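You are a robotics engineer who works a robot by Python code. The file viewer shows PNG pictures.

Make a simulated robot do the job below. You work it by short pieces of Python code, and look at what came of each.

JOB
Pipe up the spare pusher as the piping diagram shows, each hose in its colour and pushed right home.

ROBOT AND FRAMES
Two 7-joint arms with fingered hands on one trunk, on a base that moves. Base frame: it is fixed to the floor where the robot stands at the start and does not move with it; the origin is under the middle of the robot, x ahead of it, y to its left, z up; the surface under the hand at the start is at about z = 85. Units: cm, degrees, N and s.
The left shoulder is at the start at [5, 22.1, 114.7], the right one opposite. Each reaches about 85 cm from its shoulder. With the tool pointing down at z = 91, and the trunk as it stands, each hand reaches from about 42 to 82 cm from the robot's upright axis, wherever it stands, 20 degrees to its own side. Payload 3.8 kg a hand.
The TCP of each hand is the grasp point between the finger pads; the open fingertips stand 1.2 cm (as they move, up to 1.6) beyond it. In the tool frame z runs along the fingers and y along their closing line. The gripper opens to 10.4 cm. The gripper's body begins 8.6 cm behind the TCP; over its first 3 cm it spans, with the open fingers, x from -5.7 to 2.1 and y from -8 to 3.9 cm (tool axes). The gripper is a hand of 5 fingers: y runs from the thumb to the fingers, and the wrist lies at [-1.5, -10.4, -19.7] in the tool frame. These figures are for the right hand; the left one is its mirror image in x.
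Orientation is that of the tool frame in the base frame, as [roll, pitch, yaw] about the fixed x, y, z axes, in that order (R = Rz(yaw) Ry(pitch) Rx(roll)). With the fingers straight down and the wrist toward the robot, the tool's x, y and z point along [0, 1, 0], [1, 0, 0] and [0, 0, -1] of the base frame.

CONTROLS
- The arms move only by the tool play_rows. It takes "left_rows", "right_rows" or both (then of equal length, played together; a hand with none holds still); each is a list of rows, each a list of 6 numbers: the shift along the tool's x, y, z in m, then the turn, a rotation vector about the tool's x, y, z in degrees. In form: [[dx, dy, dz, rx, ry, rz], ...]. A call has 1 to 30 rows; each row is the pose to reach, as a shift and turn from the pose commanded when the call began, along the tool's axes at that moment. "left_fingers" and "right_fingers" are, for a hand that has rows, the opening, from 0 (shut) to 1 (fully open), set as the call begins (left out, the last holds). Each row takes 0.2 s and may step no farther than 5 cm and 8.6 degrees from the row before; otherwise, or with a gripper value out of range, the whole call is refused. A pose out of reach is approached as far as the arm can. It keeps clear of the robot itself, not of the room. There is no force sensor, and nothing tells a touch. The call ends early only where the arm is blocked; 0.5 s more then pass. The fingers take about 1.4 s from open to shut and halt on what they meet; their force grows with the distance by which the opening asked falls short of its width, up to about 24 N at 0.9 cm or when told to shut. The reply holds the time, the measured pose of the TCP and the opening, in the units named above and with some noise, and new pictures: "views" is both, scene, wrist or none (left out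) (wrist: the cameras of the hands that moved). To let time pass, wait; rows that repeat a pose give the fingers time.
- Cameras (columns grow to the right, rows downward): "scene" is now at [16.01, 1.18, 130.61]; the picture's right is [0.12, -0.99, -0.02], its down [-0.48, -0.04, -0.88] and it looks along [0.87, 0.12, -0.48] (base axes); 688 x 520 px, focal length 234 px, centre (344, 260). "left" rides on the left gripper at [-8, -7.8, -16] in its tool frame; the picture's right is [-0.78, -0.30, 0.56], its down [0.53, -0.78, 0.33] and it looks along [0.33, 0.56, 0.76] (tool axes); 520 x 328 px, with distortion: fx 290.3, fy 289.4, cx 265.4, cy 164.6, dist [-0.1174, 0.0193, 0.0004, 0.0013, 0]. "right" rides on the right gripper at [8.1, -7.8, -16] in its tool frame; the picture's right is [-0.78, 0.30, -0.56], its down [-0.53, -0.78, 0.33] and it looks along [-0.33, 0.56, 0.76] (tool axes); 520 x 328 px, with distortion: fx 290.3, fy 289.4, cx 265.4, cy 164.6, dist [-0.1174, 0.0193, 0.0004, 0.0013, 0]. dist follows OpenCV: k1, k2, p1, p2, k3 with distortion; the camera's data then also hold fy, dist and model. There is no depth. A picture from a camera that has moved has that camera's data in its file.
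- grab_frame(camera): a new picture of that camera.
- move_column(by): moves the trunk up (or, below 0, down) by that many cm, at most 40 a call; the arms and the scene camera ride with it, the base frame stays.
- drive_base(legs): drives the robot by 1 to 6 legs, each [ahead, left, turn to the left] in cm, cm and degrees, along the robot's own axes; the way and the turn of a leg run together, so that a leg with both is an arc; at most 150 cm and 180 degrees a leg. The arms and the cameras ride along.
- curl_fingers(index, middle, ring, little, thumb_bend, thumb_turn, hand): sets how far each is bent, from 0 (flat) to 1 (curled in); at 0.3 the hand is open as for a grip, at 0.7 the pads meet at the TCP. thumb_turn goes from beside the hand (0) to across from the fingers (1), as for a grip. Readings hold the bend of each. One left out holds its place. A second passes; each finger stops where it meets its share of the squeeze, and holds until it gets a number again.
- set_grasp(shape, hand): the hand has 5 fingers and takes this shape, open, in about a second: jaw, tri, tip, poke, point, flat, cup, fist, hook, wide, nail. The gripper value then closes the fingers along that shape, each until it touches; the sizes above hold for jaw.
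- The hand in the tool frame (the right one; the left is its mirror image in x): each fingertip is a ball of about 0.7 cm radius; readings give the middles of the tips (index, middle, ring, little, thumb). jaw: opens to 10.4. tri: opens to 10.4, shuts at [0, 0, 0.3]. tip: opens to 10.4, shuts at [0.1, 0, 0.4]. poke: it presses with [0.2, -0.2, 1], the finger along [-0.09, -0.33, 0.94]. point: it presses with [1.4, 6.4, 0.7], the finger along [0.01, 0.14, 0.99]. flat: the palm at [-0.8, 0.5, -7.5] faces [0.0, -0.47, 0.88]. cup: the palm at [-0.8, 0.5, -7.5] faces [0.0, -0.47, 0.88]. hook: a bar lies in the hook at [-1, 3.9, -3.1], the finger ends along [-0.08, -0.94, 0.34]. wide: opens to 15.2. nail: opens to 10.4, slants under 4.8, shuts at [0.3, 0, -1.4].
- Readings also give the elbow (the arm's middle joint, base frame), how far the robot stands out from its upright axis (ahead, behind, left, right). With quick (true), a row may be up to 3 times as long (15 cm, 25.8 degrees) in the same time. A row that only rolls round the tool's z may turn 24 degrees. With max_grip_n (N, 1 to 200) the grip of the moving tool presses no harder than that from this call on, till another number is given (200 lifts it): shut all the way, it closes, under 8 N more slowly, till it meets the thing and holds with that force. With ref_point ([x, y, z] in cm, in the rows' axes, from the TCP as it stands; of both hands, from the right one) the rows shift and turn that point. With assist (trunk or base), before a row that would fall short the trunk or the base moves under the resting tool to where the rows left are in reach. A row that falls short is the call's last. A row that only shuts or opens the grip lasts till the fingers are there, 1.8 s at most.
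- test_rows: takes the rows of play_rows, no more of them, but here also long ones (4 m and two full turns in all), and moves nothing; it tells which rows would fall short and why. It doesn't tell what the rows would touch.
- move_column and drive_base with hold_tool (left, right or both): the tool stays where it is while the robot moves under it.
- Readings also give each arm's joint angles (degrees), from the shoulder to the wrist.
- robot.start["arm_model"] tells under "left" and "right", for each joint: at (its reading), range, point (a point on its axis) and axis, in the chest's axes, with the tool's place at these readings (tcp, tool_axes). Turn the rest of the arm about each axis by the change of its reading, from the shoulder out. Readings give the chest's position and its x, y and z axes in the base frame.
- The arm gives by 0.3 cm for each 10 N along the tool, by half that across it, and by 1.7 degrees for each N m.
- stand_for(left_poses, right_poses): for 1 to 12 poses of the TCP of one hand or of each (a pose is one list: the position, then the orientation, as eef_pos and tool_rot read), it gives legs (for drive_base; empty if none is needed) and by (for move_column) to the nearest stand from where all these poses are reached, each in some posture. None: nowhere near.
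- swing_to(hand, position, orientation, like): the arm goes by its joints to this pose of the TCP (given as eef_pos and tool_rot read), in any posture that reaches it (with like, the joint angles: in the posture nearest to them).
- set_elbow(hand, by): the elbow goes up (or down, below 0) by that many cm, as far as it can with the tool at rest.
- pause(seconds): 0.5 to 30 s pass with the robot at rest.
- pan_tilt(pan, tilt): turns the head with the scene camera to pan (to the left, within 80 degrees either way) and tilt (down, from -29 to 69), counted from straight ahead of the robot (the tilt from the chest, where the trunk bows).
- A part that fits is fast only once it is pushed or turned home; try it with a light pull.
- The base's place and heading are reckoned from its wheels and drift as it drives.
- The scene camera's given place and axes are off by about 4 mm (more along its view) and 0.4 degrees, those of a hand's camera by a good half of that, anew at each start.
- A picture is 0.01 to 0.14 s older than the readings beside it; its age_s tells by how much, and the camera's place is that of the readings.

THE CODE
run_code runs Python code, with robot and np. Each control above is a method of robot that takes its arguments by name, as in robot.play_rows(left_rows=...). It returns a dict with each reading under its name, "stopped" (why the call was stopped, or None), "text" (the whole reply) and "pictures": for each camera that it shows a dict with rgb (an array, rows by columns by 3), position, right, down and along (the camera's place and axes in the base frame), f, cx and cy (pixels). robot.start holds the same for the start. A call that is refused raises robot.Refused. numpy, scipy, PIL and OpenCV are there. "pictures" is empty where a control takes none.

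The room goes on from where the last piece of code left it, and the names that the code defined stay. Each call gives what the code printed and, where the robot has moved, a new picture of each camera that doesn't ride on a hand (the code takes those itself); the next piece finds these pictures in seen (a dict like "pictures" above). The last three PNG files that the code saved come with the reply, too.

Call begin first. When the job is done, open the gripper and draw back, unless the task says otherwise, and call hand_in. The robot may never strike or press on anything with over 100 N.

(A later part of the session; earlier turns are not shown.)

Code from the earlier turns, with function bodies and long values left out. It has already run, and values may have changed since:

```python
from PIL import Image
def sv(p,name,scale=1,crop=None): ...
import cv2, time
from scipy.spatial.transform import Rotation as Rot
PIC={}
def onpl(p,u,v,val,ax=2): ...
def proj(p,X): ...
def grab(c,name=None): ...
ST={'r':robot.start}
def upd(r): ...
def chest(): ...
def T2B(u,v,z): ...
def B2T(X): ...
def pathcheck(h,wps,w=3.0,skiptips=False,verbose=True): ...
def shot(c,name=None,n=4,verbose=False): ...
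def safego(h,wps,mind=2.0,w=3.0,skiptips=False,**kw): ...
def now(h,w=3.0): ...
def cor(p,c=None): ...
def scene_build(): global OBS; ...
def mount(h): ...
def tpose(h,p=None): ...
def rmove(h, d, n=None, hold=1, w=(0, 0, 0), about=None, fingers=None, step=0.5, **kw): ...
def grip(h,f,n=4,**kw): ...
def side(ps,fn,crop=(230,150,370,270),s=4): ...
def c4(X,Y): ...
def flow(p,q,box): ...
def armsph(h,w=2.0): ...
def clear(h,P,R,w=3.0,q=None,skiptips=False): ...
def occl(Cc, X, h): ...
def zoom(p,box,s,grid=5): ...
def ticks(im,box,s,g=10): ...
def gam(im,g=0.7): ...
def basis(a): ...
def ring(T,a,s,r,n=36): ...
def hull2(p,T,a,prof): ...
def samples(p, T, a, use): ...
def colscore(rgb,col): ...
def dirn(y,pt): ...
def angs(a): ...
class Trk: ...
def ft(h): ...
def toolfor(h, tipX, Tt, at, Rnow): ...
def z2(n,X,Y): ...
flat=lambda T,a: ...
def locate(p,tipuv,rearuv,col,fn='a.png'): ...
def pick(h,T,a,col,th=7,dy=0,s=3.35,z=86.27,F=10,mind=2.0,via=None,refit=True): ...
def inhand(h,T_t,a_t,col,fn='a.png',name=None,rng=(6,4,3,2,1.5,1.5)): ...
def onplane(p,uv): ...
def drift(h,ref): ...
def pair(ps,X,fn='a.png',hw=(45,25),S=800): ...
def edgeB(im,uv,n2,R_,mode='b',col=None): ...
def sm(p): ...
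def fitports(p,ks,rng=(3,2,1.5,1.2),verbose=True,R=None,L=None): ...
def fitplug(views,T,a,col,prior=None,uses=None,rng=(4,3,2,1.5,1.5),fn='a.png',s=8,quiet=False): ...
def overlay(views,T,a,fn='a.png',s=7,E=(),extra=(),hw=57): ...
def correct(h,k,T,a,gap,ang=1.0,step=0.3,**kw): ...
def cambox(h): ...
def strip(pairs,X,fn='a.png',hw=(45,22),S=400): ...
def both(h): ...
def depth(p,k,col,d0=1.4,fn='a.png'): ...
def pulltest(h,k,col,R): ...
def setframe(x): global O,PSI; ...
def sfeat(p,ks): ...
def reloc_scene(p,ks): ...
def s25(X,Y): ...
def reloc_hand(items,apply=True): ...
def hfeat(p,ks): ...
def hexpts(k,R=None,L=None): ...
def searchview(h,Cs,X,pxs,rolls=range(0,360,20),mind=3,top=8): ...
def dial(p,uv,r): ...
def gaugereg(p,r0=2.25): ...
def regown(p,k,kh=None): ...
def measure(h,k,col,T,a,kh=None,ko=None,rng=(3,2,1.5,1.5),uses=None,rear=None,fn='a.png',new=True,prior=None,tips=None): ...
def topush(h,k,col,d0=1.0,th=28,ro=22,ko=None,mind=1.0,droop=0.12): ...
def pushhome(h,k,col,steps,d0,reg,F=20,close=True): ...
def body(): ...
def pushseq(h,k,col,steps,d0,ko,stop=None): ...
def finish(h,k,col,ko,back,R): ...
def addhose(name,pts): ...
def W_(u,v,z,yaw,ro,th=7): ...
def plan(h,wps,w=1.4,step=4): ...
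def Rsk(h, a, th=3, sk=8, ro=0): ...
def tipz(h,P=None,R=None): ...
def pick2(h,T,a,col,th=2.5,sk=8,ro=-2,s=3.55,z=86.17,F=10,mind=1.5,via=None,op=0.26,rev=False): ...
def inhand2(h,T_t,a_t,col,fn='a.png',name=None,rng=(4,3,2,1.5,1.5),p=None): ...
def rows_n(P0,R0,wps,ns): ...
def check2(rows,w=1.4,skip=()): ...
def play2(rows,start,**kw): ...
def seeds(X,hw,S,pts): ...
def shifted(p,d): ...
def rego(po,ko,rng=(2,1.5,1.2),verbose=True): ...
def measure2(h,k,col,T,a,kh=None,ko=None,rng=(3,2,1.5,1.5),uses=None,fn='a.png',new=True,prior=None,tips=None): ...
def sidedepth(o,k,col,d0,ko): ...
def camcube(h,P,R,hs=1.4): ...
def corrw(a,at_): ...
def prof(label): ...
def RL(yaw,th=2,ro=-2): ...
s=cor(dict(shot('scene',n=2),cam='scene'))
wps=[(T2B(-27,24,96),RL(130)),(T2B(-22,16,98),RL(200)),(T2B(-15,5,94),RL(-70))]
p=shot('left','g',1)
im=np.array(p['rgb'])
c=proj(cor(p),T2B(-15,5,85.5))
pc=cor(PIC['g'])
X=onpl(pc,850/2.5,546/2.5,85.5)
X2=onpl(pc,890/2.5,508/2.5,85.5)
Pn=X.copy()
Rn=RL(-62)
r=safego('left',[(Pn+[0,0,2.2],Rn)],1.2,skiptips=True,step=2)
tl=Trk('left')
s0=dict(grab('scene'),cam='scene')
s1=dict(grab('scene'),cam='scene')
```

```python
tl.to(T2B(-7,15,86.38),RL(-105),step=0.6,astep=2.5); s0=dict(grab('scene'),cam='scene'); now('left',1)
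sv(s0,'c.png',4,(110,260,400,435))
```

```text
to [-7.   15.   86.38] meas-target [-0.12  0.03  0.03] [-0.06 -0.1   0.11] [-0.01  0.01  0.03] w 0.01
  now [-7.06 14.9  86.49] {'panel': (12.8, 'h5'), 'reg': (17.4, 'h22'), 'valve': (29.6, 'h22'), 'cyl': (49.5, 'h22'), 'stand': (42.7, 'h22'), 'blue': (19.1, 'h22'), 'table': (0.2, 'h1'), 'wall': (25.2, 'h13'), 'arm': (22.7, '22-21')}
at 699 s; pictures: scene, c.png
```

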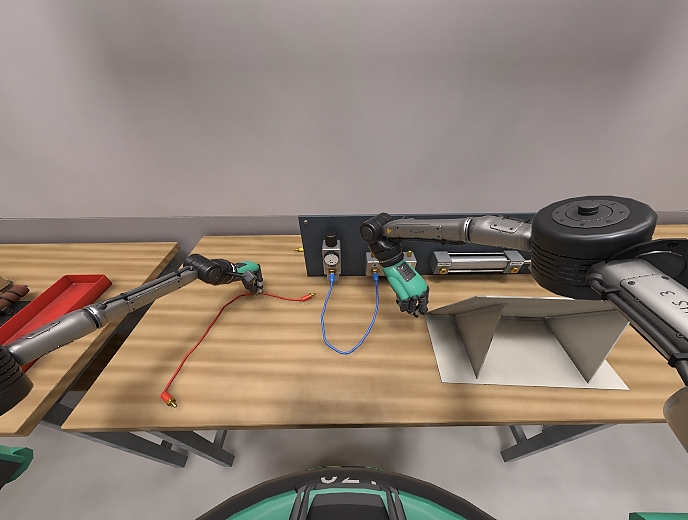

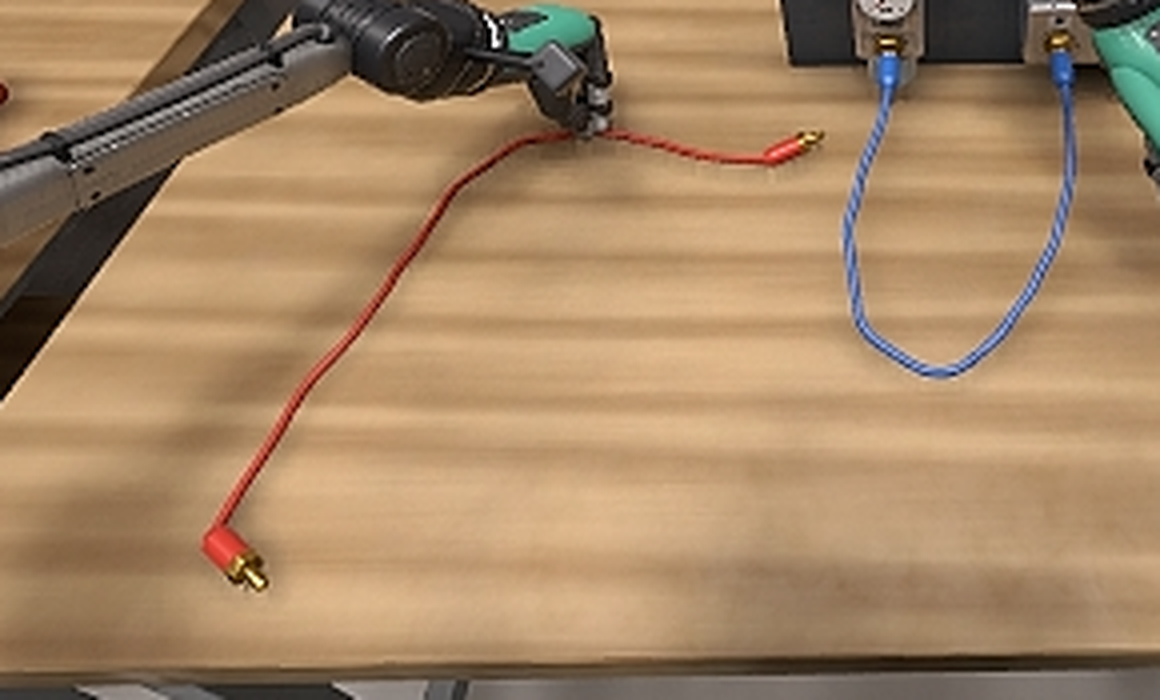

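```python
grip('left',0.2,4); tl.by([0,0,4],step=1)
s=cor(dict(shot('scene',n=2),cam='scene'))
addhose('blue',[(-6,-9,92.5),(-10,-9,92.3),(-16,-7.8,89.8),(-21,-7.8,87.5),(-25,-9.5,86),(-27.5,-13,85.6),(-26,-16.5,85.8),(-22,-20,87.2),(-16,-22.3,89.8),(-10,-22,92.3),(-6,-22,92.5)])
im=cv2.resize(s['rgb'][260:370,270:440],None,fx=7,fy=7,interpolation=cv2.INTER_CUBIC)
for X in OBS['blue'].data[:len(OBS['blue'].data)//4:3]:
    c=(proj(s,T2B(*(X-[0,0,.5])))-[270,260])*7; cv2.circle(im,(int(c[0]),int(c[1])),2,(0,255,0),-1)
Image.fromarray(im).save('b.png')
r=safego('left',[(T2B(-12,2,95),RL(-60))],3,fingers=0.26); assert r
upd(robot.pause(seconds=0.5)); p=shot('left','g',1); sv(p,'a.png',2.5)
```

```text
grip 2.16 [0.62, 0.62, 0.95, 0.96, 0.61, 1.0] [[-0.93, 1.77, 0.46], [0.84, 1.74, 0.37], [0.02, -1.94, 0.33]]
to [-7.   14.98 90.39] meas-target [-0.07  0.12 -0.15] [-0.15  0.02 -0.09] [ 0.08 -0.05  0.01] w 2.16
path: worst clearance ('arm', 2.4, '22-21', 5) ik err 0.04 q end [ 52.94  36.26 -66.15  99.96  21.05 -89.63  86.79]
NOT MOVED
Traceback (most recent call last):
  File "code137", line 8, in <module>
    r=safego('left',[(T2B(-12,2,95),RL(-60))],3,fingers=0.26); assert r
                                                                      ^
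AssertionError
at 702 s; pictures: scene, b.png
```

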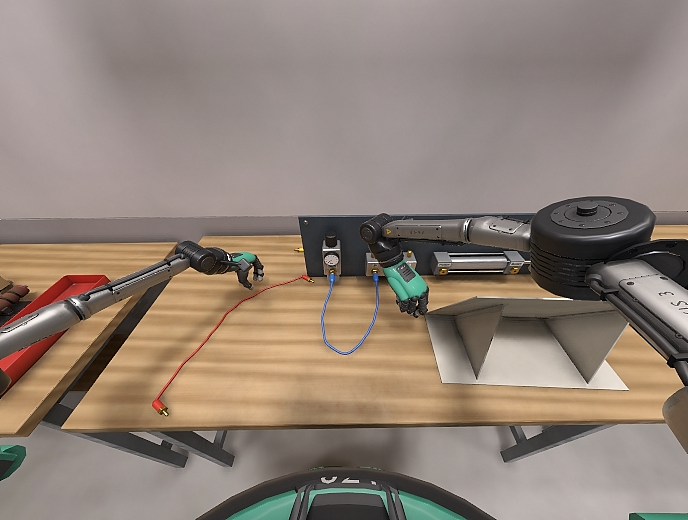

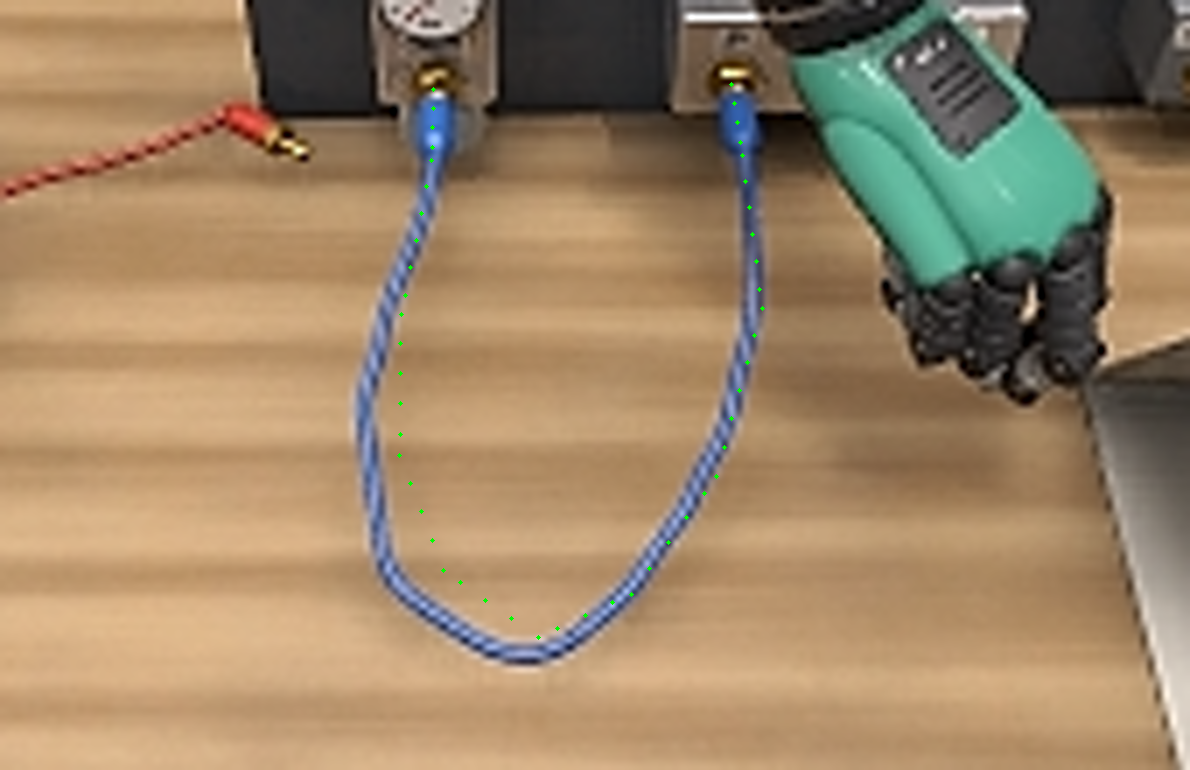

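```python
addhose('blue',[(-6,-9,92.5),(-10,-9,92.3),(-16,-7.4,89.8),(-19,-6.5,88.2),(-24.5,-7.8,86),(-28,-12.7,85.6),(-26,-16.5,85.8),(-22,-20,87.2),(-16,-22.3,89.8),(-10,-22,92.3),(-6,-22,92.5)])
RPARK=W_(-13,-50,102,0,22)
r=safego('right',[W_(-17,-31,101,-15,12),RPARK],2.0); assert r
s=cor(dict(shot('scene',n=2),cam='scene'))
for px in [(314,282),(303,276),(290,281),(270,287),(245,297),(228,312)]: print(px,B2T(onpl(s,*px,85.6)))
r=safego('left',[(T2B(-5,11,94),RL(-70))],3,fingers=0.16); assert r
upd(robot.pause(seconds=0.5)); p=shot('left','g',1); sv(p,'a.png',2.5)
```

```text
path: worst clearance ('stand', 2.6, 'h5', 0) ik err 0.01 q end [ 104.53   58.31 -115.07   86.23  -98.64   78.15  -58.57]
right pos [76.15, -48.23, 101.77] rot [-157.7, -6.4, 3.5] w 2.08 q [104.7, 58.3, -115.6, 86.6, -98.5, 77.9, -58.2] elb [42.98, -60.38, 131.0] t 705.7
(314, 282) [-3.36 -2.7  85.6 ]
(303, 276) [-0.5   1.27 85.6 ]
(290, 281) [-2.73  5.36 85.6 ]
(270, 287) [-5.26 11.48 85.6 ]
(245, 297) [-9.25 18.41 85.6 ]
(228, 312) [-14.8   21.77  85.6 ]
path: worst clearance ('table', 4.7, 'h2', 0) ik err 0.03 q end [ 56.48  43.46 -65.44  85.93  30.77 -67.18  67.51]
left pos [77.56, 12.84, 93.89] rot [178.2, 2.2, 116.5] w 1.76 q [56.0, 43.1, -64.7, 85.8, 30.5, -67.4, 67.5] elb [37.59, 25.37, 116.03] t 707.4
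at 708 s; pictures: scene, a.png
```

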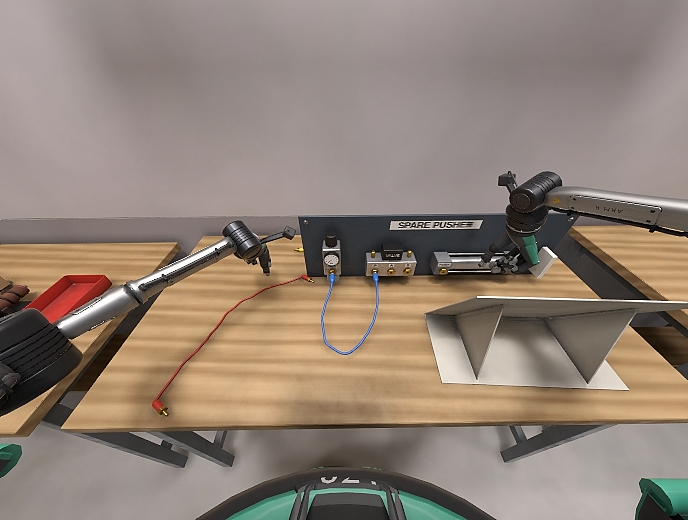

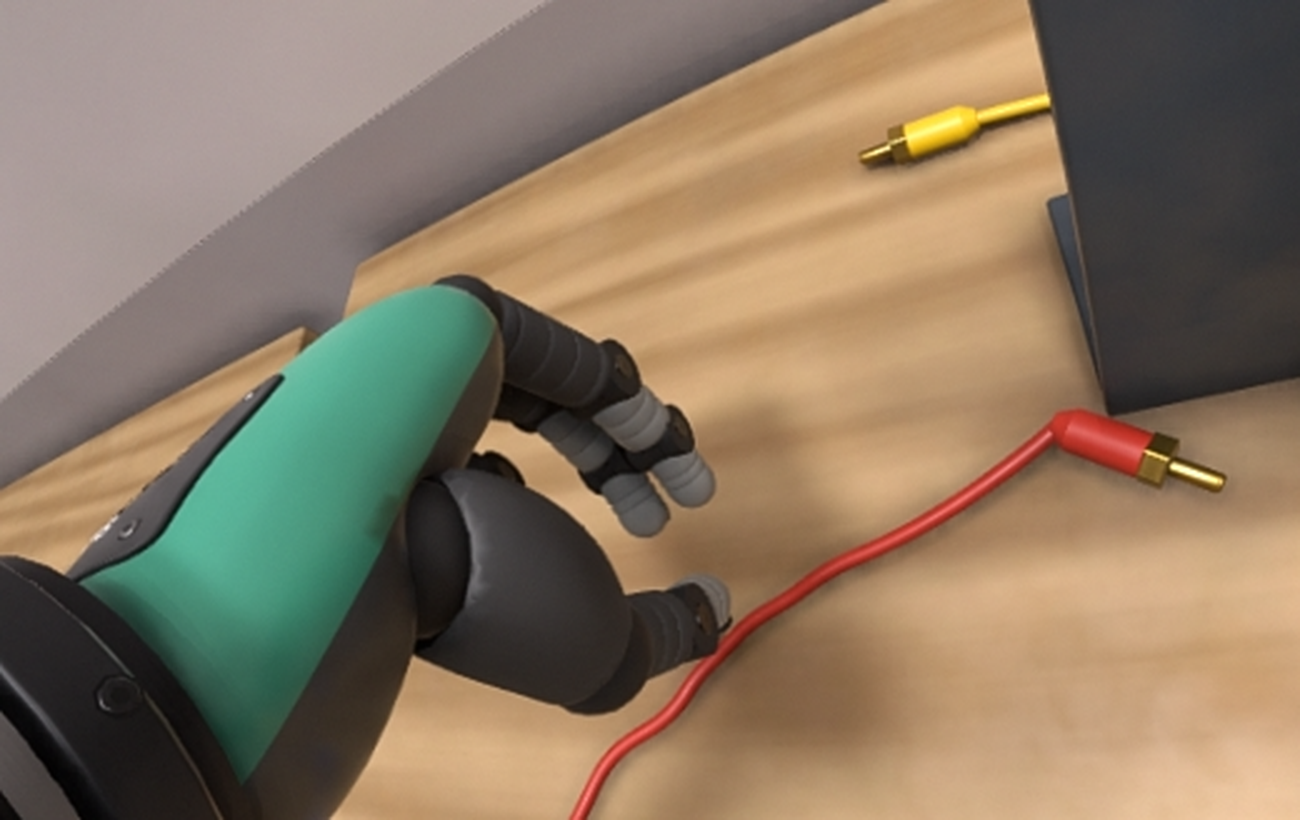

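```python
pc=cor(PIC['g']); X=onpl(pc,850/2.5,560/2.5,85.5); X2=onpl(pc,900/2.5,538/2.5,85.5); print(B2T(X),angs(X2-X))
Pn=X.copy(); Pn[2]=86.38; Rn=RL(-72)
r=safego('left',[(Pn+[0,0,2.2],Rn)],1.2,skiptips=True,step=2); assert r
tl=Trk('left')
for dz in(0.6,0): tl.to(Pn+[0,0,dz],Rn)
grip('left',0.0,6,max_grip_n=3)
plan('left',[(T2B(-2.5,13,86.38),RL(-62)),(T2B(-1.5,17,86.38),RL(-45))],step=5)
tl.to(T2B(-2.8,13,86.38),RL(-64),step=0.6,astep=2.5); s0=dict(grab('scene'),cam='scene')
tl.to(T2B(-2,17,86.38),RL(-50),step=0.6,astep=2.5); s1=dict(grab('scene'),cam='scene')
side([s0,s1],'c.png',(110,230,360,435),3); sv(shot('left',n=1),'a.png',2)
```

```text
[-3.71  8.98 85.5 ] (np.float64(-74.2141660650889), np.float64(0.0))
path: worst clearance ('table', 3.9, 'h7', 1) ik err 0.0 q end [ 54.1   36.72 -67.3   76.    26.92 -60.17  67.24]
left pos [79.15, 11.4, 88.7] rot [177.6, 1.8, 114.0] w 1.76 q [54.8, 37.1, -68.2, 76.2, 27.2, -60.1, 67.3] elb [39.07, 22.83, 114.29] t 708.9
to [-3.71  8.98 86.98] meas-target [-0.09 -0.1  -0.1 ] [-0.04 -0.08 -0.11] [0.17 0.21 0.17] w 1.76
to [-3.71  8.98 86.38] meas-target [-0.01  0.08  0.02] [ 0.06  0.08 -0.06] [0.1  0.27 0.21] w 1.76
grip 0.0 [0.7, 0.7, 0.98, 0.99, 0.7, 1.0] [[-0.86, 0.14, 0.46], [0.8, 0.3, 0.59], [-0.05, -0.54, 0.47]]
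[-3. 13. 86.] [ 54.  34. -67.  67.  25. -60.  73.] [-42.  24. 114.] 0.0 {'panel': (3.8, 'h22'), 'table': (0.0, 'h1')}
[-2. 15. 86.] [ 55.  33. -66.  63.  23. -64.  78.] [-42.  23. 114.] 0.0 {'panel': (2.4, 'h22'), 'table': (0.0, 'h1')}
[-1. 17. 86.] [ 56.  30. -65.  58.  22. -67.  83.] [-41.  22. 114.] 0.0 {'panel': (2.3, 'h22'), 'table': (0.0, 'h1')}
to [-2.8  13.   86.38] meas-target [-0.01 -0.01  0.24] [ 0.03 -0.14  0.21] [-0.51  0.04 -0.01] w 0.0
to [-2.   17.   86.38] meas-target [ 0.16 -0.12  0.11] [ 0.18 -0.18  0.14] [-0.23  0.13 -0.12] w 0.0
at 717 s; pictures: scene, c.png, a.png
```

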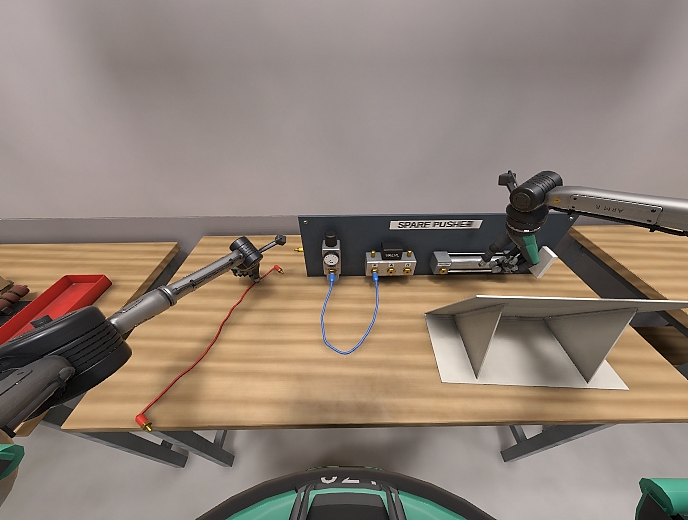

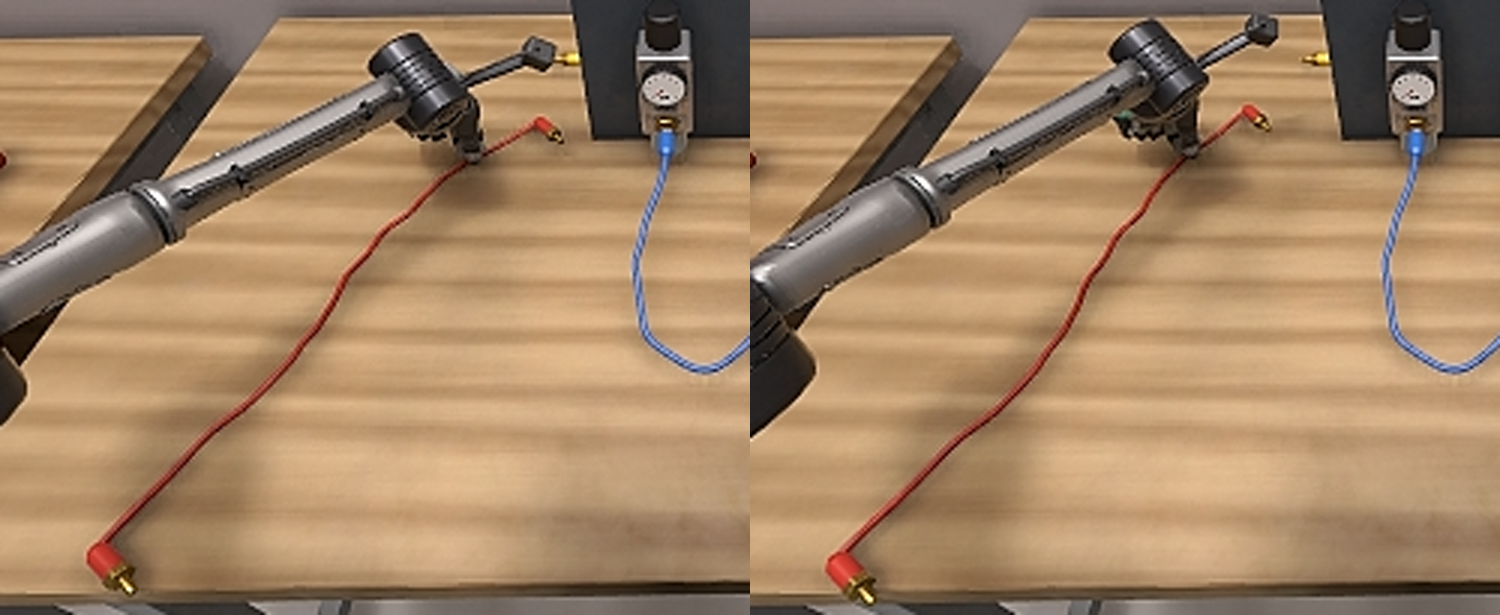

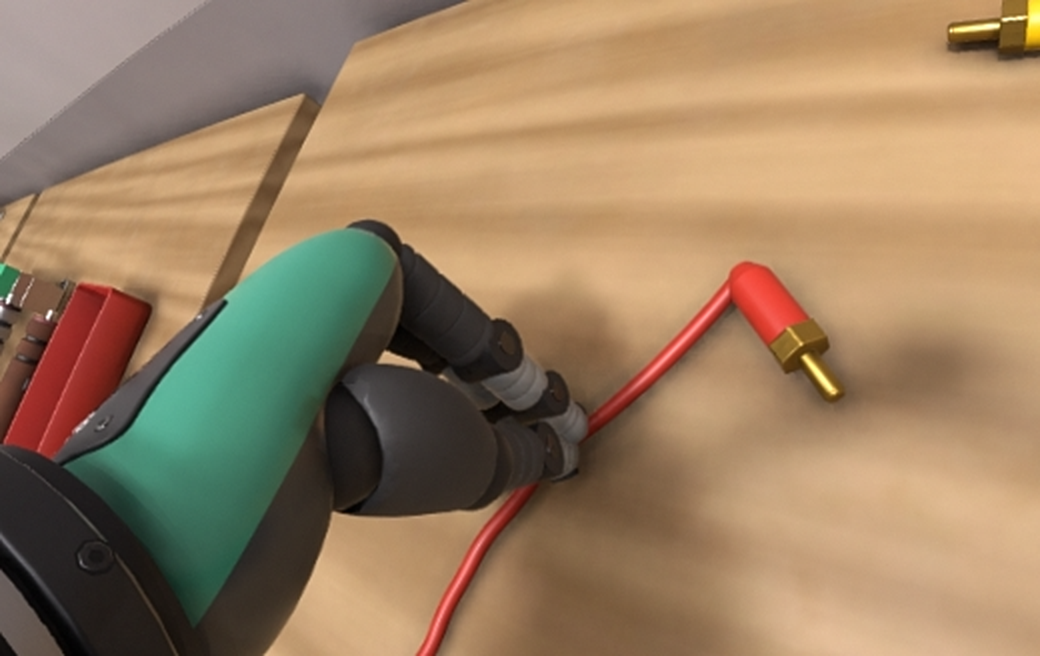

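```python
tl.to(T2B(2,17.5,86.38),RL(-42),step=0.6,astep=2.5); now('left',1)
grip('left',0.2,4); tl.by([0,0,4],step=1)
s=cor(dict(shot('scene',n=2),cam='scene')); sv(s,'c.png',4,(110,230,360,435))
plan('left',[(T2B(-10,22,97),RL(-80)),(T2B(-36,27,94),RL(-140)),(T2B(-36,27,86.3),RL(-140)),(T2B(-25,39,87),RL(-140))],step=7)
```

```text
to [ 2.   17.5  86.38] meas-target [-0.14  0.22  0.16] [-0.16  0.19  0.14] [-0.08  0.38 -0.  ] w 0.0
  now [ 1.84 17.69 86.52] {'panel': (2.7, 'h22'), 'reg': (9.4, 'h22'), 'valve': (23.5, 'h22'), 'cyl': (44.2, 'h22'), 'stand': (44.2, 'h21'), 'blue': (16.4, 'h22'), 'table': (0.2, 'h1'), 'wall': (17.2, 'h5'), 'arm': (50.4, '21-21')}
grip 1.97 [0.61, 0.62, 0.95, 0.96, 0.62, 1.0] [[-0.85, 1.83, 0.4], [0.82, 1.67, 0.4], [-0.03, -1.76, 0.35]]
to [ 1.97 17.53 90.41] meas-target [-0.01  0.05 -0.15] [ 0.    0.11 -0.15] [-0.16  0.14  0.04] w 1.97
[-2. 19. 93.] [ 57.  41. -62.  72.  29. -68.  72.] [-43.  27. 116.] 0.0 {}
[-6. 21. 95.] [ 54.  54. -61.  87.  36. -62.  62.] [-47.  32. 118.] 0.0 {}
[-10.  22.  97.] [ 52.  67. -61.  98.  47. -54.  50.] [-51.  36. 120.] 0.0 {}
[-15.  23.  96.] [ 48.  79. -63. 106.  56. -43.  38.] [-56.  38. 124.] 0.0 {}
[-20.  24.  96.] [ 45.  89. -65. 112.  71. -31.  19.] [-60.  39. 127.] 0.0 {}
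[-26.  25.  95.] [ 45.  98. -71. 115.  95. -24. -14.] [-63.  39. 130.] 0.0 {}
[-31.  26.  95.] [ 53. 104. -83. 116. 120. -27. -50.] [-66.  39. 131.] 0.0 {}
[-36.  27.  94.] [ 59. 109. -92. 117. 132. -35. -75.] [-69.  39. 132.] 0.0 {}
[-36.  27.  90.] [ 59. 105. -98. 113. 135. -31. -80.] [-67.  39. 130.] 0.0 {'table': (3.8, 'h1')}
[-36.  27.  86.] [  59.  100. -103.  108.  141.  -27.  -88.] [-65.  39. 129.] 0.0 {'table': (-0.0, 'h1')}
[-32.  31.  87.] [  61.   95. -101.   96.  145.  -35.  -90.] [-62.  39. 128.] 0.0 {'table': (0.2, 'h1')}
[-29.  35.  87.] [ 63.  88. -99.  82. 148. -43. -93.] [-60.  39. 126.] 0.0 {'table': (0.4, 'h1')}
[-25.  39.  87.] [ 64.  80. -98.  65. 151. -52. -96.] [-56.  38. 124.] 0.0 {'table': (0.7, 'h1')}
at 722 s; pictures: scene, c.png
```

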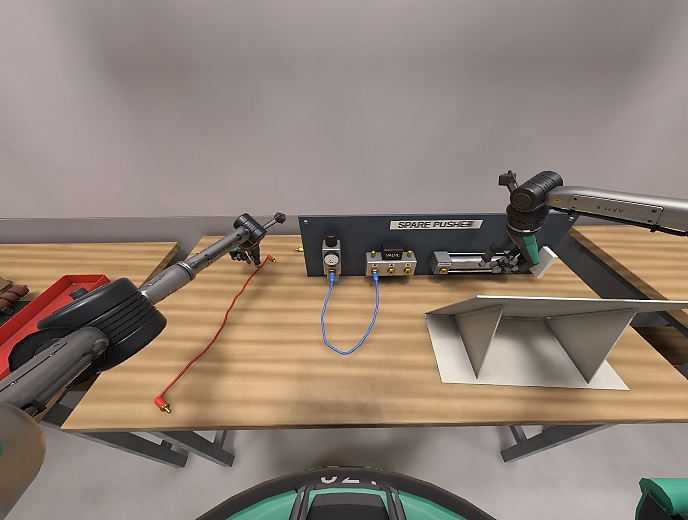

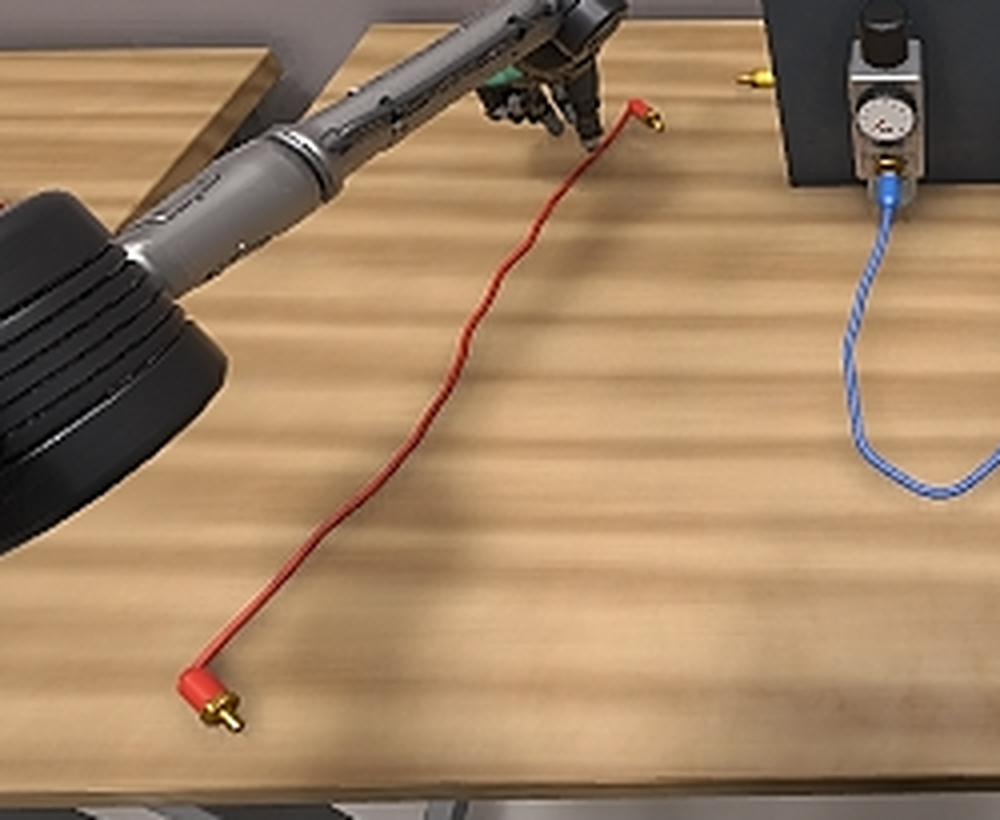

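```python
for px in [(160,398),(168,390),(180,378),(195,362),(269,257)]: print(px,B2T(onpl(s,*px,85.6)))
wps=[(T2B(-10,22,97),RL(-90)),(T2B(-20,22,97),RL(-150)),(T2B(-30,23,94),RL(160))]
plan('left',wps+[(T2B(-31,23,86.3),RL(160)),(T2B(-26,35,86.3),RL(147))],step=7)
r=safego('left',wps,3,fingers=0.16); assert r
upd(robot.pause(seconds=0.5)); p=shot('left','g',1); sv(p,'a.png',2.5)
```

```text
(160, 398) [-37.6   28.81  85.6 ]
(168, 390) [-35.98  27.92  85.6 ]
(180, 378) [-33.4  26.5  85.6]
(195, 362) [-29.64  24.68  85.6 ]
(269, 257) [ 9.48 14.99 85.6 ]
[-1. 19. 92.] [ 58.  38. -62.  67.  28. -67.  71.] [-42.  25. 116.] 0.0 {'panel': (4.7, 'h22')}
[-4. 20. 94.] [ 55.  49. -62.  81.  35. -62.  62.] [-45.  30. 117.] 0.0 {}
[-7. 21. 95.] [ 53.  59. -61.  90.  44. -55.  51.] [-48.  33. 119.] 0.0 {}
[-10.  22.  97.] [ 52.  68. -61.  96.  56. -48.  35.] [-52.  36. 121.] 0.0 {}
[-12.  22.  97.] [ 50.  72. -61.  97.  69. -43.  17.] [-53.  37. 122.] 0.0 {}
[-14.  22.  97.] [ 48.  75. -59.  97.  84. -41.  -5.] [-54.  37. 123.] 0.0 {}
[-16.  22.  97.] [ 46.  77. -57.  96.  98. -43. -26.] [-55.  38. 123.] 0.0 {}
[-18.  22.  97.] [ 45.  77. -55.  94. 108. -49. -44.] [-55.  38. 123.] 0.0 {}
[-20.  22.  97.] [ 44.  77. -54.  93. 114. -56. -59.] [-56.  38. 123.] 0.0 {}
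[-23.  22.  96.] [ 43.  77. -54.  91. 118. -63. -72.] [-56.  38. 123.] 0.0 {}
[-25.  23.  96.] [ 42.  77. -54.  90. 120. -71. -84.] [-56.  38. 123.] 0.0 {}
[-28.  23.  95.] [ 42.  77. -55.  90. 119. -78. -94.] [-55.  38. 122.] 0.0 {}
[-30.  23.  94.] [  41.   76.  -56.   91.  118.  -84. -103.] [-55.  38. 122.] 0.0 {}
[-31.  23.  90.] [  39.   74.  -58.   89.  116.  -80. -106.] [-55.  37. 121.] 0.0 {'table': (3.8, 'h1')}
[-31.  23.  86.] [  36.   71.  -59.   85.  115.  -77. -109.] [-55.  37. 119.] 0.0 {'table': (-0.0, 'h1')}
[-29.  29.  86.] [  43.   65.  -60.   67.  111.  -90. -122.] [-52.  35. 118.] 0.0 {'table': (-0.0, 'h1')}
[-26.  35.  86.] [  54.   54.  -64.   39.  104. -101. -141.] [-47.  32. 117.] 0.0 {'table': (-0.0, 'h1')}
path: worst clearance ('panel', 3.4, 'h22', 0) ik err 0.03 q end [  41.72   76.39  -56.25   91.28  117.75  -83.61 -102.63]
left pos [51.48, 22.24, 93.96] rot [178.0, 1.9, -13.7] w 1.77 q [41.9, 76.4, -56.8, 91.0, 117.9, -83.3, -103.0] elb [24.3, 34.17, 122.68] t 727.8
at 728 s; pictures: scene, a.png
```

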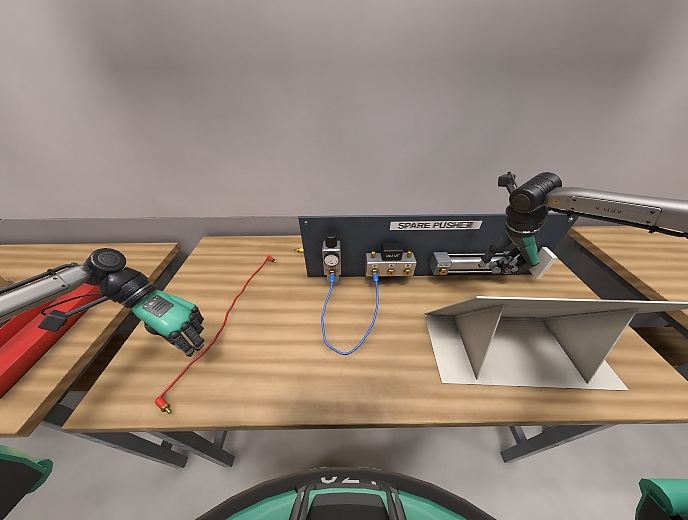

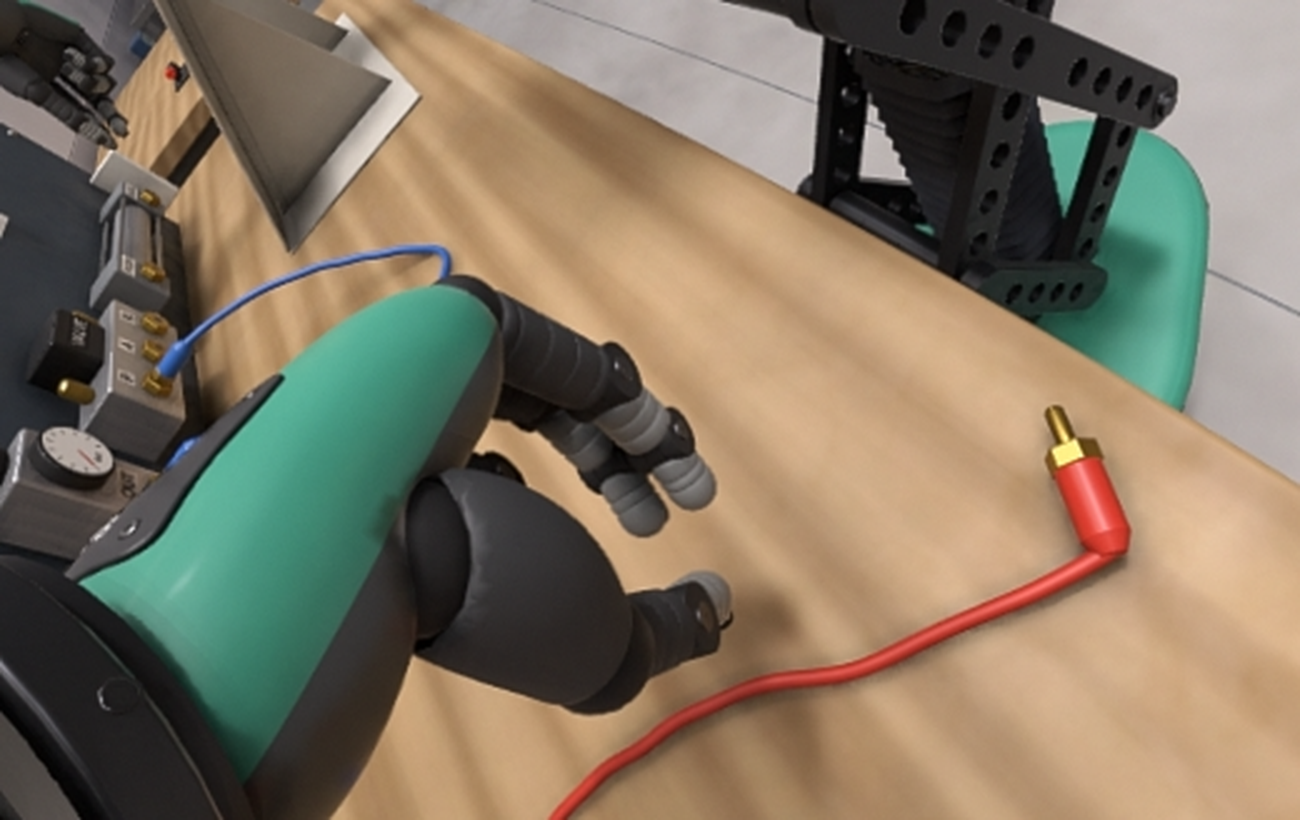

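```python
pc=cor(PIC['g']); X=onpl(pc,930/2.5,638/2.5,85.5); X2=onpl(pc,1000/2.5,608/2.5,85.5); print(B2T(X),angs(X2-X))
Pn=X.copy(); Pn[2]=86.4; Rn=RL(155)
r=safego('left',[(Pn+[0,0,2.2],Rn)],1.2,skiptips=True,step=2); assert r
tl=Trk('left')
for dz in(0.6,0): tl.to(Pn+[0,0,dz],Rn)
grip('left',0.0,6,max_grip_n=3)
tl.to(T2B(-26.5,34.5,86.4),RL(146),step=0.6,astep=2.5); s1=dict(grab('scene'),cam='scene')
grip('left',0.2,4); tl.by([0,0,4],step=1)
wps=[(T2B(-20,28,97),RL(-170)),(T2B(5,16,95),RL(-135))]
plan('left',wps,step=8)
r=safego('left',wps,3,fingers=0.26); assert r
upd(robot.pause(seconds=0.5)); p=shot('left','g',1); sv(p,'a.png',2.5)
```

```text
[-32.19  27.06  85.5 ] (np.float64(157.38842250268164), np.float64(0.0))
path: worst clearance ('table', 3.9, 'h7', 2) ik err 0.0 q end [  37.95   74.59  -59.4    82.48  116.23  -83.95 -116.45]
left pos [48.67, 26.09, 88.83] rot [177.9, 2.0, -19.0] w 1.77 q [37.2, 75.3, -58.7, 83.3, 116.4, -84.1, -116.5] elb [24.27, 33.73, 121.42] t 729.5
to [-32.19  27.06  87.  ] meas-target [ 0.05  0.07 -0.18] [ 0.01 -0.06 -0.18] [ 0.1   0.02 -0.19] w 1.77
to [-32.19  27.06  86.4 ] meas-target [ 0.12  0.12 -0.1 ] [ 0.19  0.   -0.22] [-0.07  0.07 -0.11] w 1.77
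grip 0.0 [0.7, 0.7, 0.98, 0.99, 0.7, 1.0] [[-0.95, 0.14, 0.37], [0.9, 0.46, 0.53], [0.04, -0.76, 0.47]]
to [-26.5  34.5  86.4] meas-target [-0.09 -0.01  0.09] [ 0.04 -0.1   0.24] [0.14 0.   0.4 ] w 0.0
grip 1.95 [0.61, 0.62, 0.95, 0.96, 0.63, 1.0] [[-0.87, 1.8, 0.45], [0.79, 1.7, 0.41], [0.02, -1.77, 0.28]]
to [-26.51  34.49  90.44] meas-target [-0.03 -0.01 -0.05] [-0.06 -0.08  0.14] [ 0.27 -0.03 -0.17] w 1.91
[-24.  32.  93.] [  53.   63.  -59.   56.  111.  -98. -119.] [-50.  34. 120.] 0.0 {}
[-22.  30.  95.] [  52.   66.  -57.   63.  116.  -90. -103.] [-51.  35. 120.] 0.0 {}
[-20.  28.  97.] [ 51.  69. -55.  71. 118. -79. -87.] [-52.  36. 121.] 0.0 {}
[-14.  25.  97.] [ 57.  59. -57.  62. 113. -75. -78.] [-48.  33. 120.] 0.0 {}
[-8. 22. 96.] [ 63.  48. -59.  49. 108. -71. -72.] [-43.  29. 119.] 0.0 {}
[-1. 19. 96.] [ 72.  31. -61.  24. 105. -67. -71.] [-38.  22. 121.] 0.1 {}
[ 5. 16. 95.] [ 76.  20. -63.  11. 103. -58. -67.] [-36.  17. 122.] 2.1 {}
path: worst clearance ('table', 5.3, 'h2', 0) ik err 5.04 q end [ 75.69  19.79 -61.76  10.93 101.83 -58.18 -66.76]
NOT MOVED
Traceback (most recent call last):
  File "code142", line 11, in <module>
    r=safego('left',wps,3,fingers=0.26); assert r
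                                                ^
AssertionError
at 740 s; pictures: scene
```

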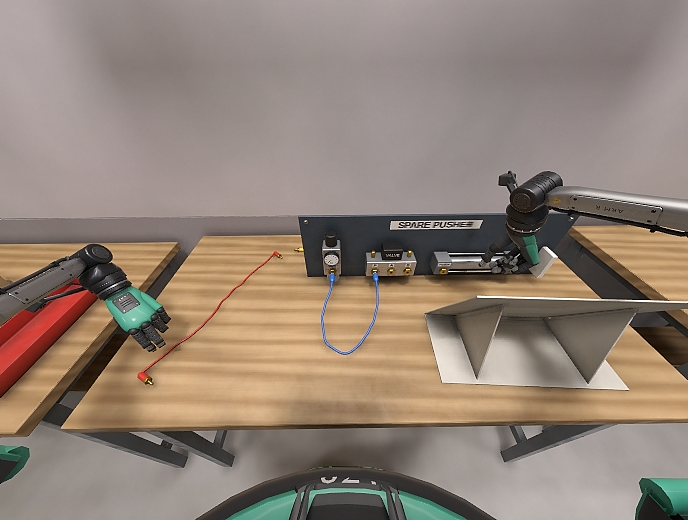

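```python
s=cor(dict(shot('scene',n=2),cam='scene'))
for px in [(274,252),(282,259),(141,375),(153,384)]: print(px,B2T(onpl(s,*px,85.9)))
def ps_(P,R): return list(map(float,P))+list(map(float,Rot.from_matrix(R).as_euler('xyz',degrees=True)))
for nm,P,R in [('N',T2B(11,12.5,86.2),RL(-140)),('Nrev',T2B(11,12.5,86.2),RL(40)),('Y',T2B(12.9,3.2,86.2),RL(-90,7))]:
    r=robot.stand_for(left_poses=[ps_(P,R),ps_(P+[0,0,8],R)]); print(nm,r['text'][:300])
print(chest(), ST['r']['chest axes'])
```

```text
(274, 252) [12.07 13.62 85.9 ]
(282, 259) [ 8.    9.87 85.9 ]
(141, 375) [-32.62  35.95  85.9 ]
(153, 384) [-34.71  31.92  85.9 ]
N legs: [[15.0, 7.5, 0.0]]
by: -20.0
Nrev legs: [[7.5, 7.5, 0.0], [0.0, 0.0, -60.0]]
by: -20.0
Y legs: [[15.0, 0.0, 0.0]]
by: -20.0
(array([ 17.74, -16.79, 128.38]), array([[ 1.  , -0.09,  0.03],
       [ 0.09,  1.  ,  0.  ],
       [-0.03,  0.  ,  1.  ]])) [[0.9957, 0.0882, -0.0287], [-0.0883, 0.9961, 0.0], [0.0286, 0.0025, 0.9996]]
at 740 s; pictures: scene
```

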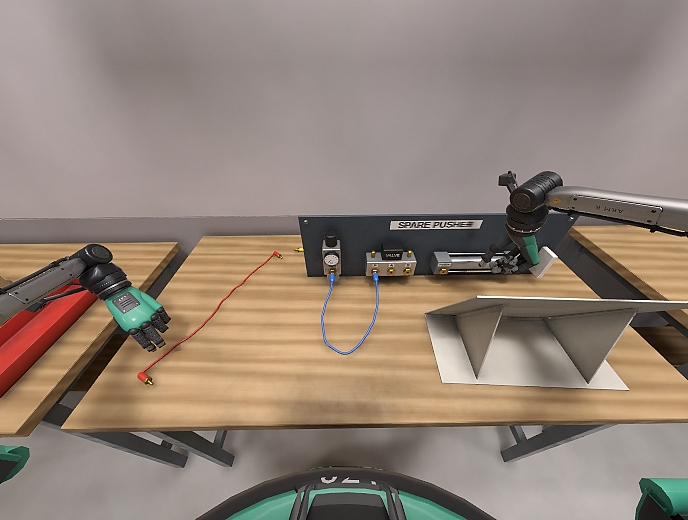

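```python
wps=[(T2B(-20,28,97),RL(-170)),(T2B(-12,24,97),RL(-100)),(T2B(-2,21,94),RL(-35))]
plan('left',wps+[(T2B(0,20.5,86.3),RL(-35)),(T2B(-16,13,86.3),RL(-55)),(T2B(-27,9,86.3),RL(-78))],step=9)
r=safego('left',wps,3,fingers=0.16); assert r
upd(robot.pause(seconds=0.5)); p=shot('left','g',1); sv(p,'a.png',2.5)
```

```text
[-24.  32.  93.] [  53.   63.  -59.   56.  111.  -98. -119.] [-50.  34. 120.] 0.0 {}
[-22.  30.  95.] [  52.   66.  -57.   63.  116.  -90. -103.] [-51.  35. 120.] 0.0 {}
[-20.  28.  97.] [ 51.  69. -55.  71. 118. -79. -87.] [-52.  36. 121.] 0.0 {}
[-18.  27.  97.] [ 49.  72. -55.  76. 118. -68. -74.] [-53.  37. 122.] 0.0 {}
[-17.  26.  97.] [ 48.  75. -56.  82. 115. -57. -58.] [-54.  37. 122.] 0.0 {}
[-15.  26.  97.] [ 48.  76. -58.  88. 106. -47. -38.] [-55.  37. 123.] 0.0 {}
[-14.  25.  97.] [ 49.  76. -60.  92.  90. -41. -13.] [-55.  37. 123.] 0.0 {}
[-12.  24.  97.] [ 50.  73. -60.  95.  70. -42.  16.] [-54.  37. 122.] 0.0 {}
[-10.  23.  96.] [ 50.  68. -59.  95.  54. -48.  37.] [-52.  36. 121.] 0.0 {}
[-8. 23. 96.] [ 51.  62. -59.  92.  43. -57.  54.] [-50.  34. 119.] 0.0 {}
[-6. 22. 95.] [ 53.  54. -60.  86.  35. -66.  66.] [-47.  32. 118.] 0.0 {}
[-4. 22. 95.] [ 56.  46. -60.  78.  29. -74.  77.] [-44.  29. 117.] 0.0 {}
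[-2. 21. 94.] [ 60.  36. -61.  66.  25. -80.  85.] [-41.  25. 116.] 0.0 {}
[ 0. 21. 86.] [ 59.  25. -64.  44.  22. -67.  86.] [-39.  19. 115.] 0.0 {'table': (-0.0, 'h1')}
[-8. 17. 86.] [ 49.  42. -66.  80.  21. -74.  91.] [-45.  27. 113.] 0.0 {'table': (-0.0, 'h1')}
[-16.  13.  86.] [ 42.  52. -68. 103.  18. -76.  94.] [-49.  31. 114.] 0.0 {'table': (-0.0, 'h1')}
[-22.  11.  86.] [ 39.  60. -71. 115.  14. -71.  93.] [-52.  34. 115.] 0.0 {'table': (-0.0, 'h1')}
[-27.   9.  86.] [ 35.  67. -75. 126.   9. -66.  91.] [-54.  35. 117.] 0.0 {'table': (-0.0, 'h1')}
path: worst clearance ('table', 5.3, 'h2', 0) ik err 0.03 q end [ 60.04  36.28 -61.69  65.77  25.24 -79.79  85.39]
left pos [79.48, 23.27, 94.05] rot [177.9, 1.9, 151.4] w 1.49 q [61.9, 36.7, -64.7, 65.6, 27.1, -79.6, 86.6] elb [40.58, 22.79, 117.02] t 746.8
at 747 s; pictures: scene, a.png
```

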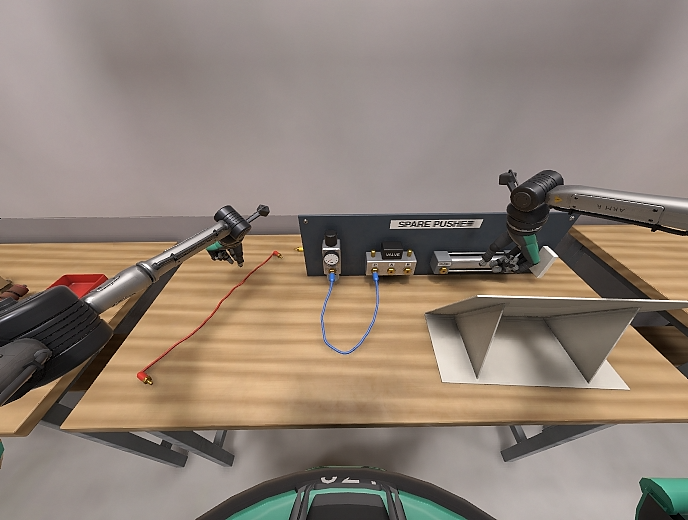

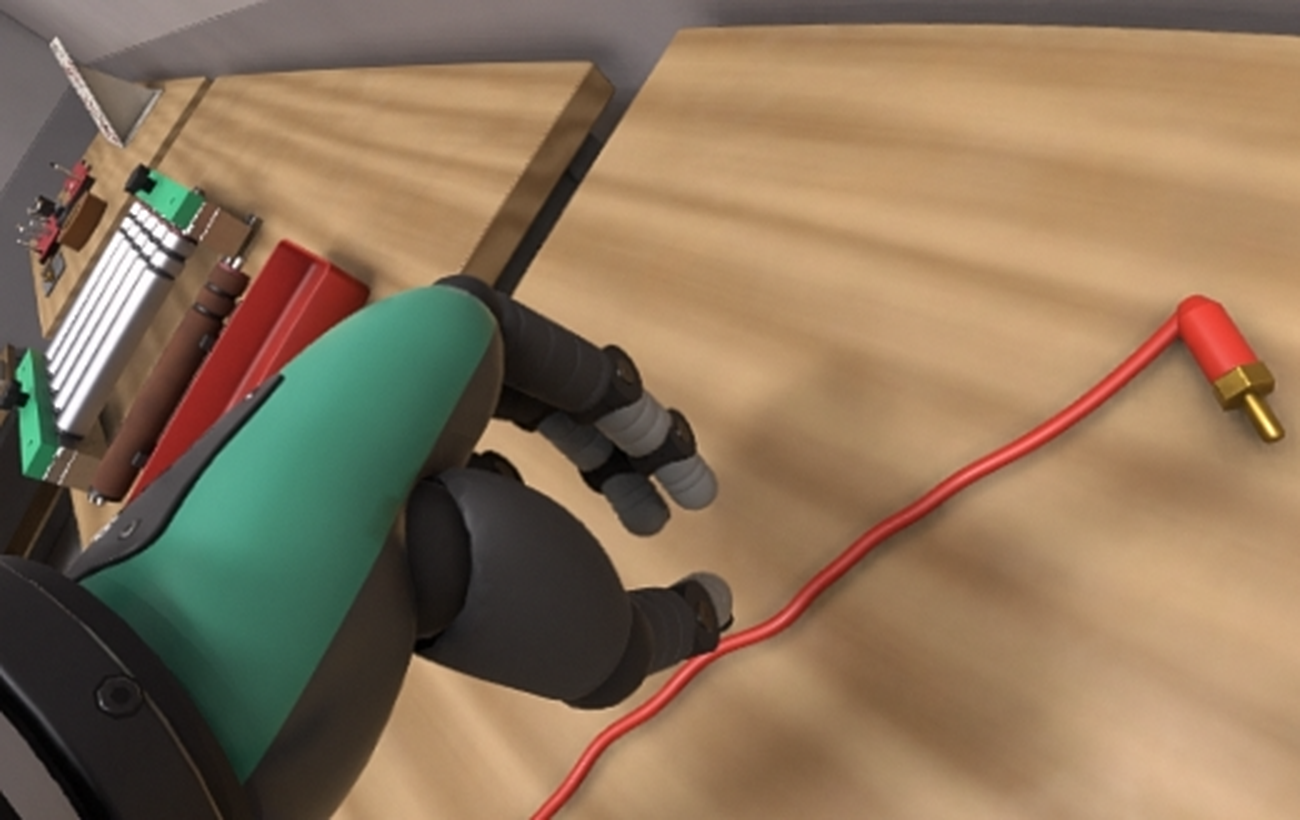

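```python
pc=cor(PIC['g']); X=onpl(pc,900/2.5,522/2.5,85.5); X2=onpl(pc,960/2.5,480/2.5,85.5); print(B2T(X),angs(X2-X))
Pn=X.copy(); Pn[2]=86.4; Rn=RL(-32)
r=safego('left',[(Pn+[0,0,2.2],Rn)],1.2,skiptips=True,step=2); assert r
tl=Trk('left')
for dz in(0.6,0): tl.to(Pn+[0,0,dz],Rn)
grip('left',0.0,6,max_grip_n=3)
w1,w2=(T2B(-4,19,86.4),RL(-38)),(T2B(-10,15,86.4),RL(-50))
wv=pathcheck('left',[w1,w2],1,True)
assert wv[0][1]>1.0
tl.to(*w1,step=0.6,astep=2.5); s0=dict(grab('scene'),cam='scene')
tl.to(*w2,step=0.6,astep=2.5); s1=dict(grab('scene'),cam='scene')
side([s0,s1],'c.png',(90,230,360,435),2.9)
```

```text
[ 2.26 19.33 85.5 ] (np.float64(-28.258699061260284), np.float64(0.0))
path: worst clearance ('table', 3.9, 'h7', 2) ik err 0.05 q end [ 65.62  18.02 -66.53  32.39  24.56 -66.51  85.13]
left pos [84.02, 22.12, 88.47] rot [178.2, 2.1, 154.1] w 1.49 q [65.8, 17.1, -65.4, 30.6, 24.0, -65.8, 84.3] elb [45.19, 13.89, 116.67] t 748.6
to [ 2.26 19.33 87.  ] meas-target [-0.03  0.18 -0.02] [-0.08  0.17  0.06] [0.27 0.06 0.01] w 1.49
to [ 2.26 19.33 86.4 ] meas-target [-0.03 -0.03 -0.  ] [-0.05 -0.04 -0.16] [0.21 0.05 0.08] w 1.49
grip 0.0 [0.7, 0.7, 0.98, 0.99, 0.7, 1.0] [[-0.92, 0.25, 0.36], [0.87, 0.46, 0.47], [-0.03, -0.71, 0.43]]
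path: worst clearance ('table', 1.7, 'h7', 0) ik err 0.04 q end [ 51.14  45.97 -71.78  87.86  22.67 -73.22  93.06]
to [-4.  19.  86.4] meas-target [-0.08  0.22  0.11] [0.01 0.09 0.03] [ 0.3  -0.23 -0.28] w 0.0
to [-10.   15.   86.4] meas-target [ 0.09  0.06 -0.02] [0.08 0.04 0.06] [ 0.03 -0.47 -0.  ] w 0.0
at 758 s; pictures: scene, c.png
```

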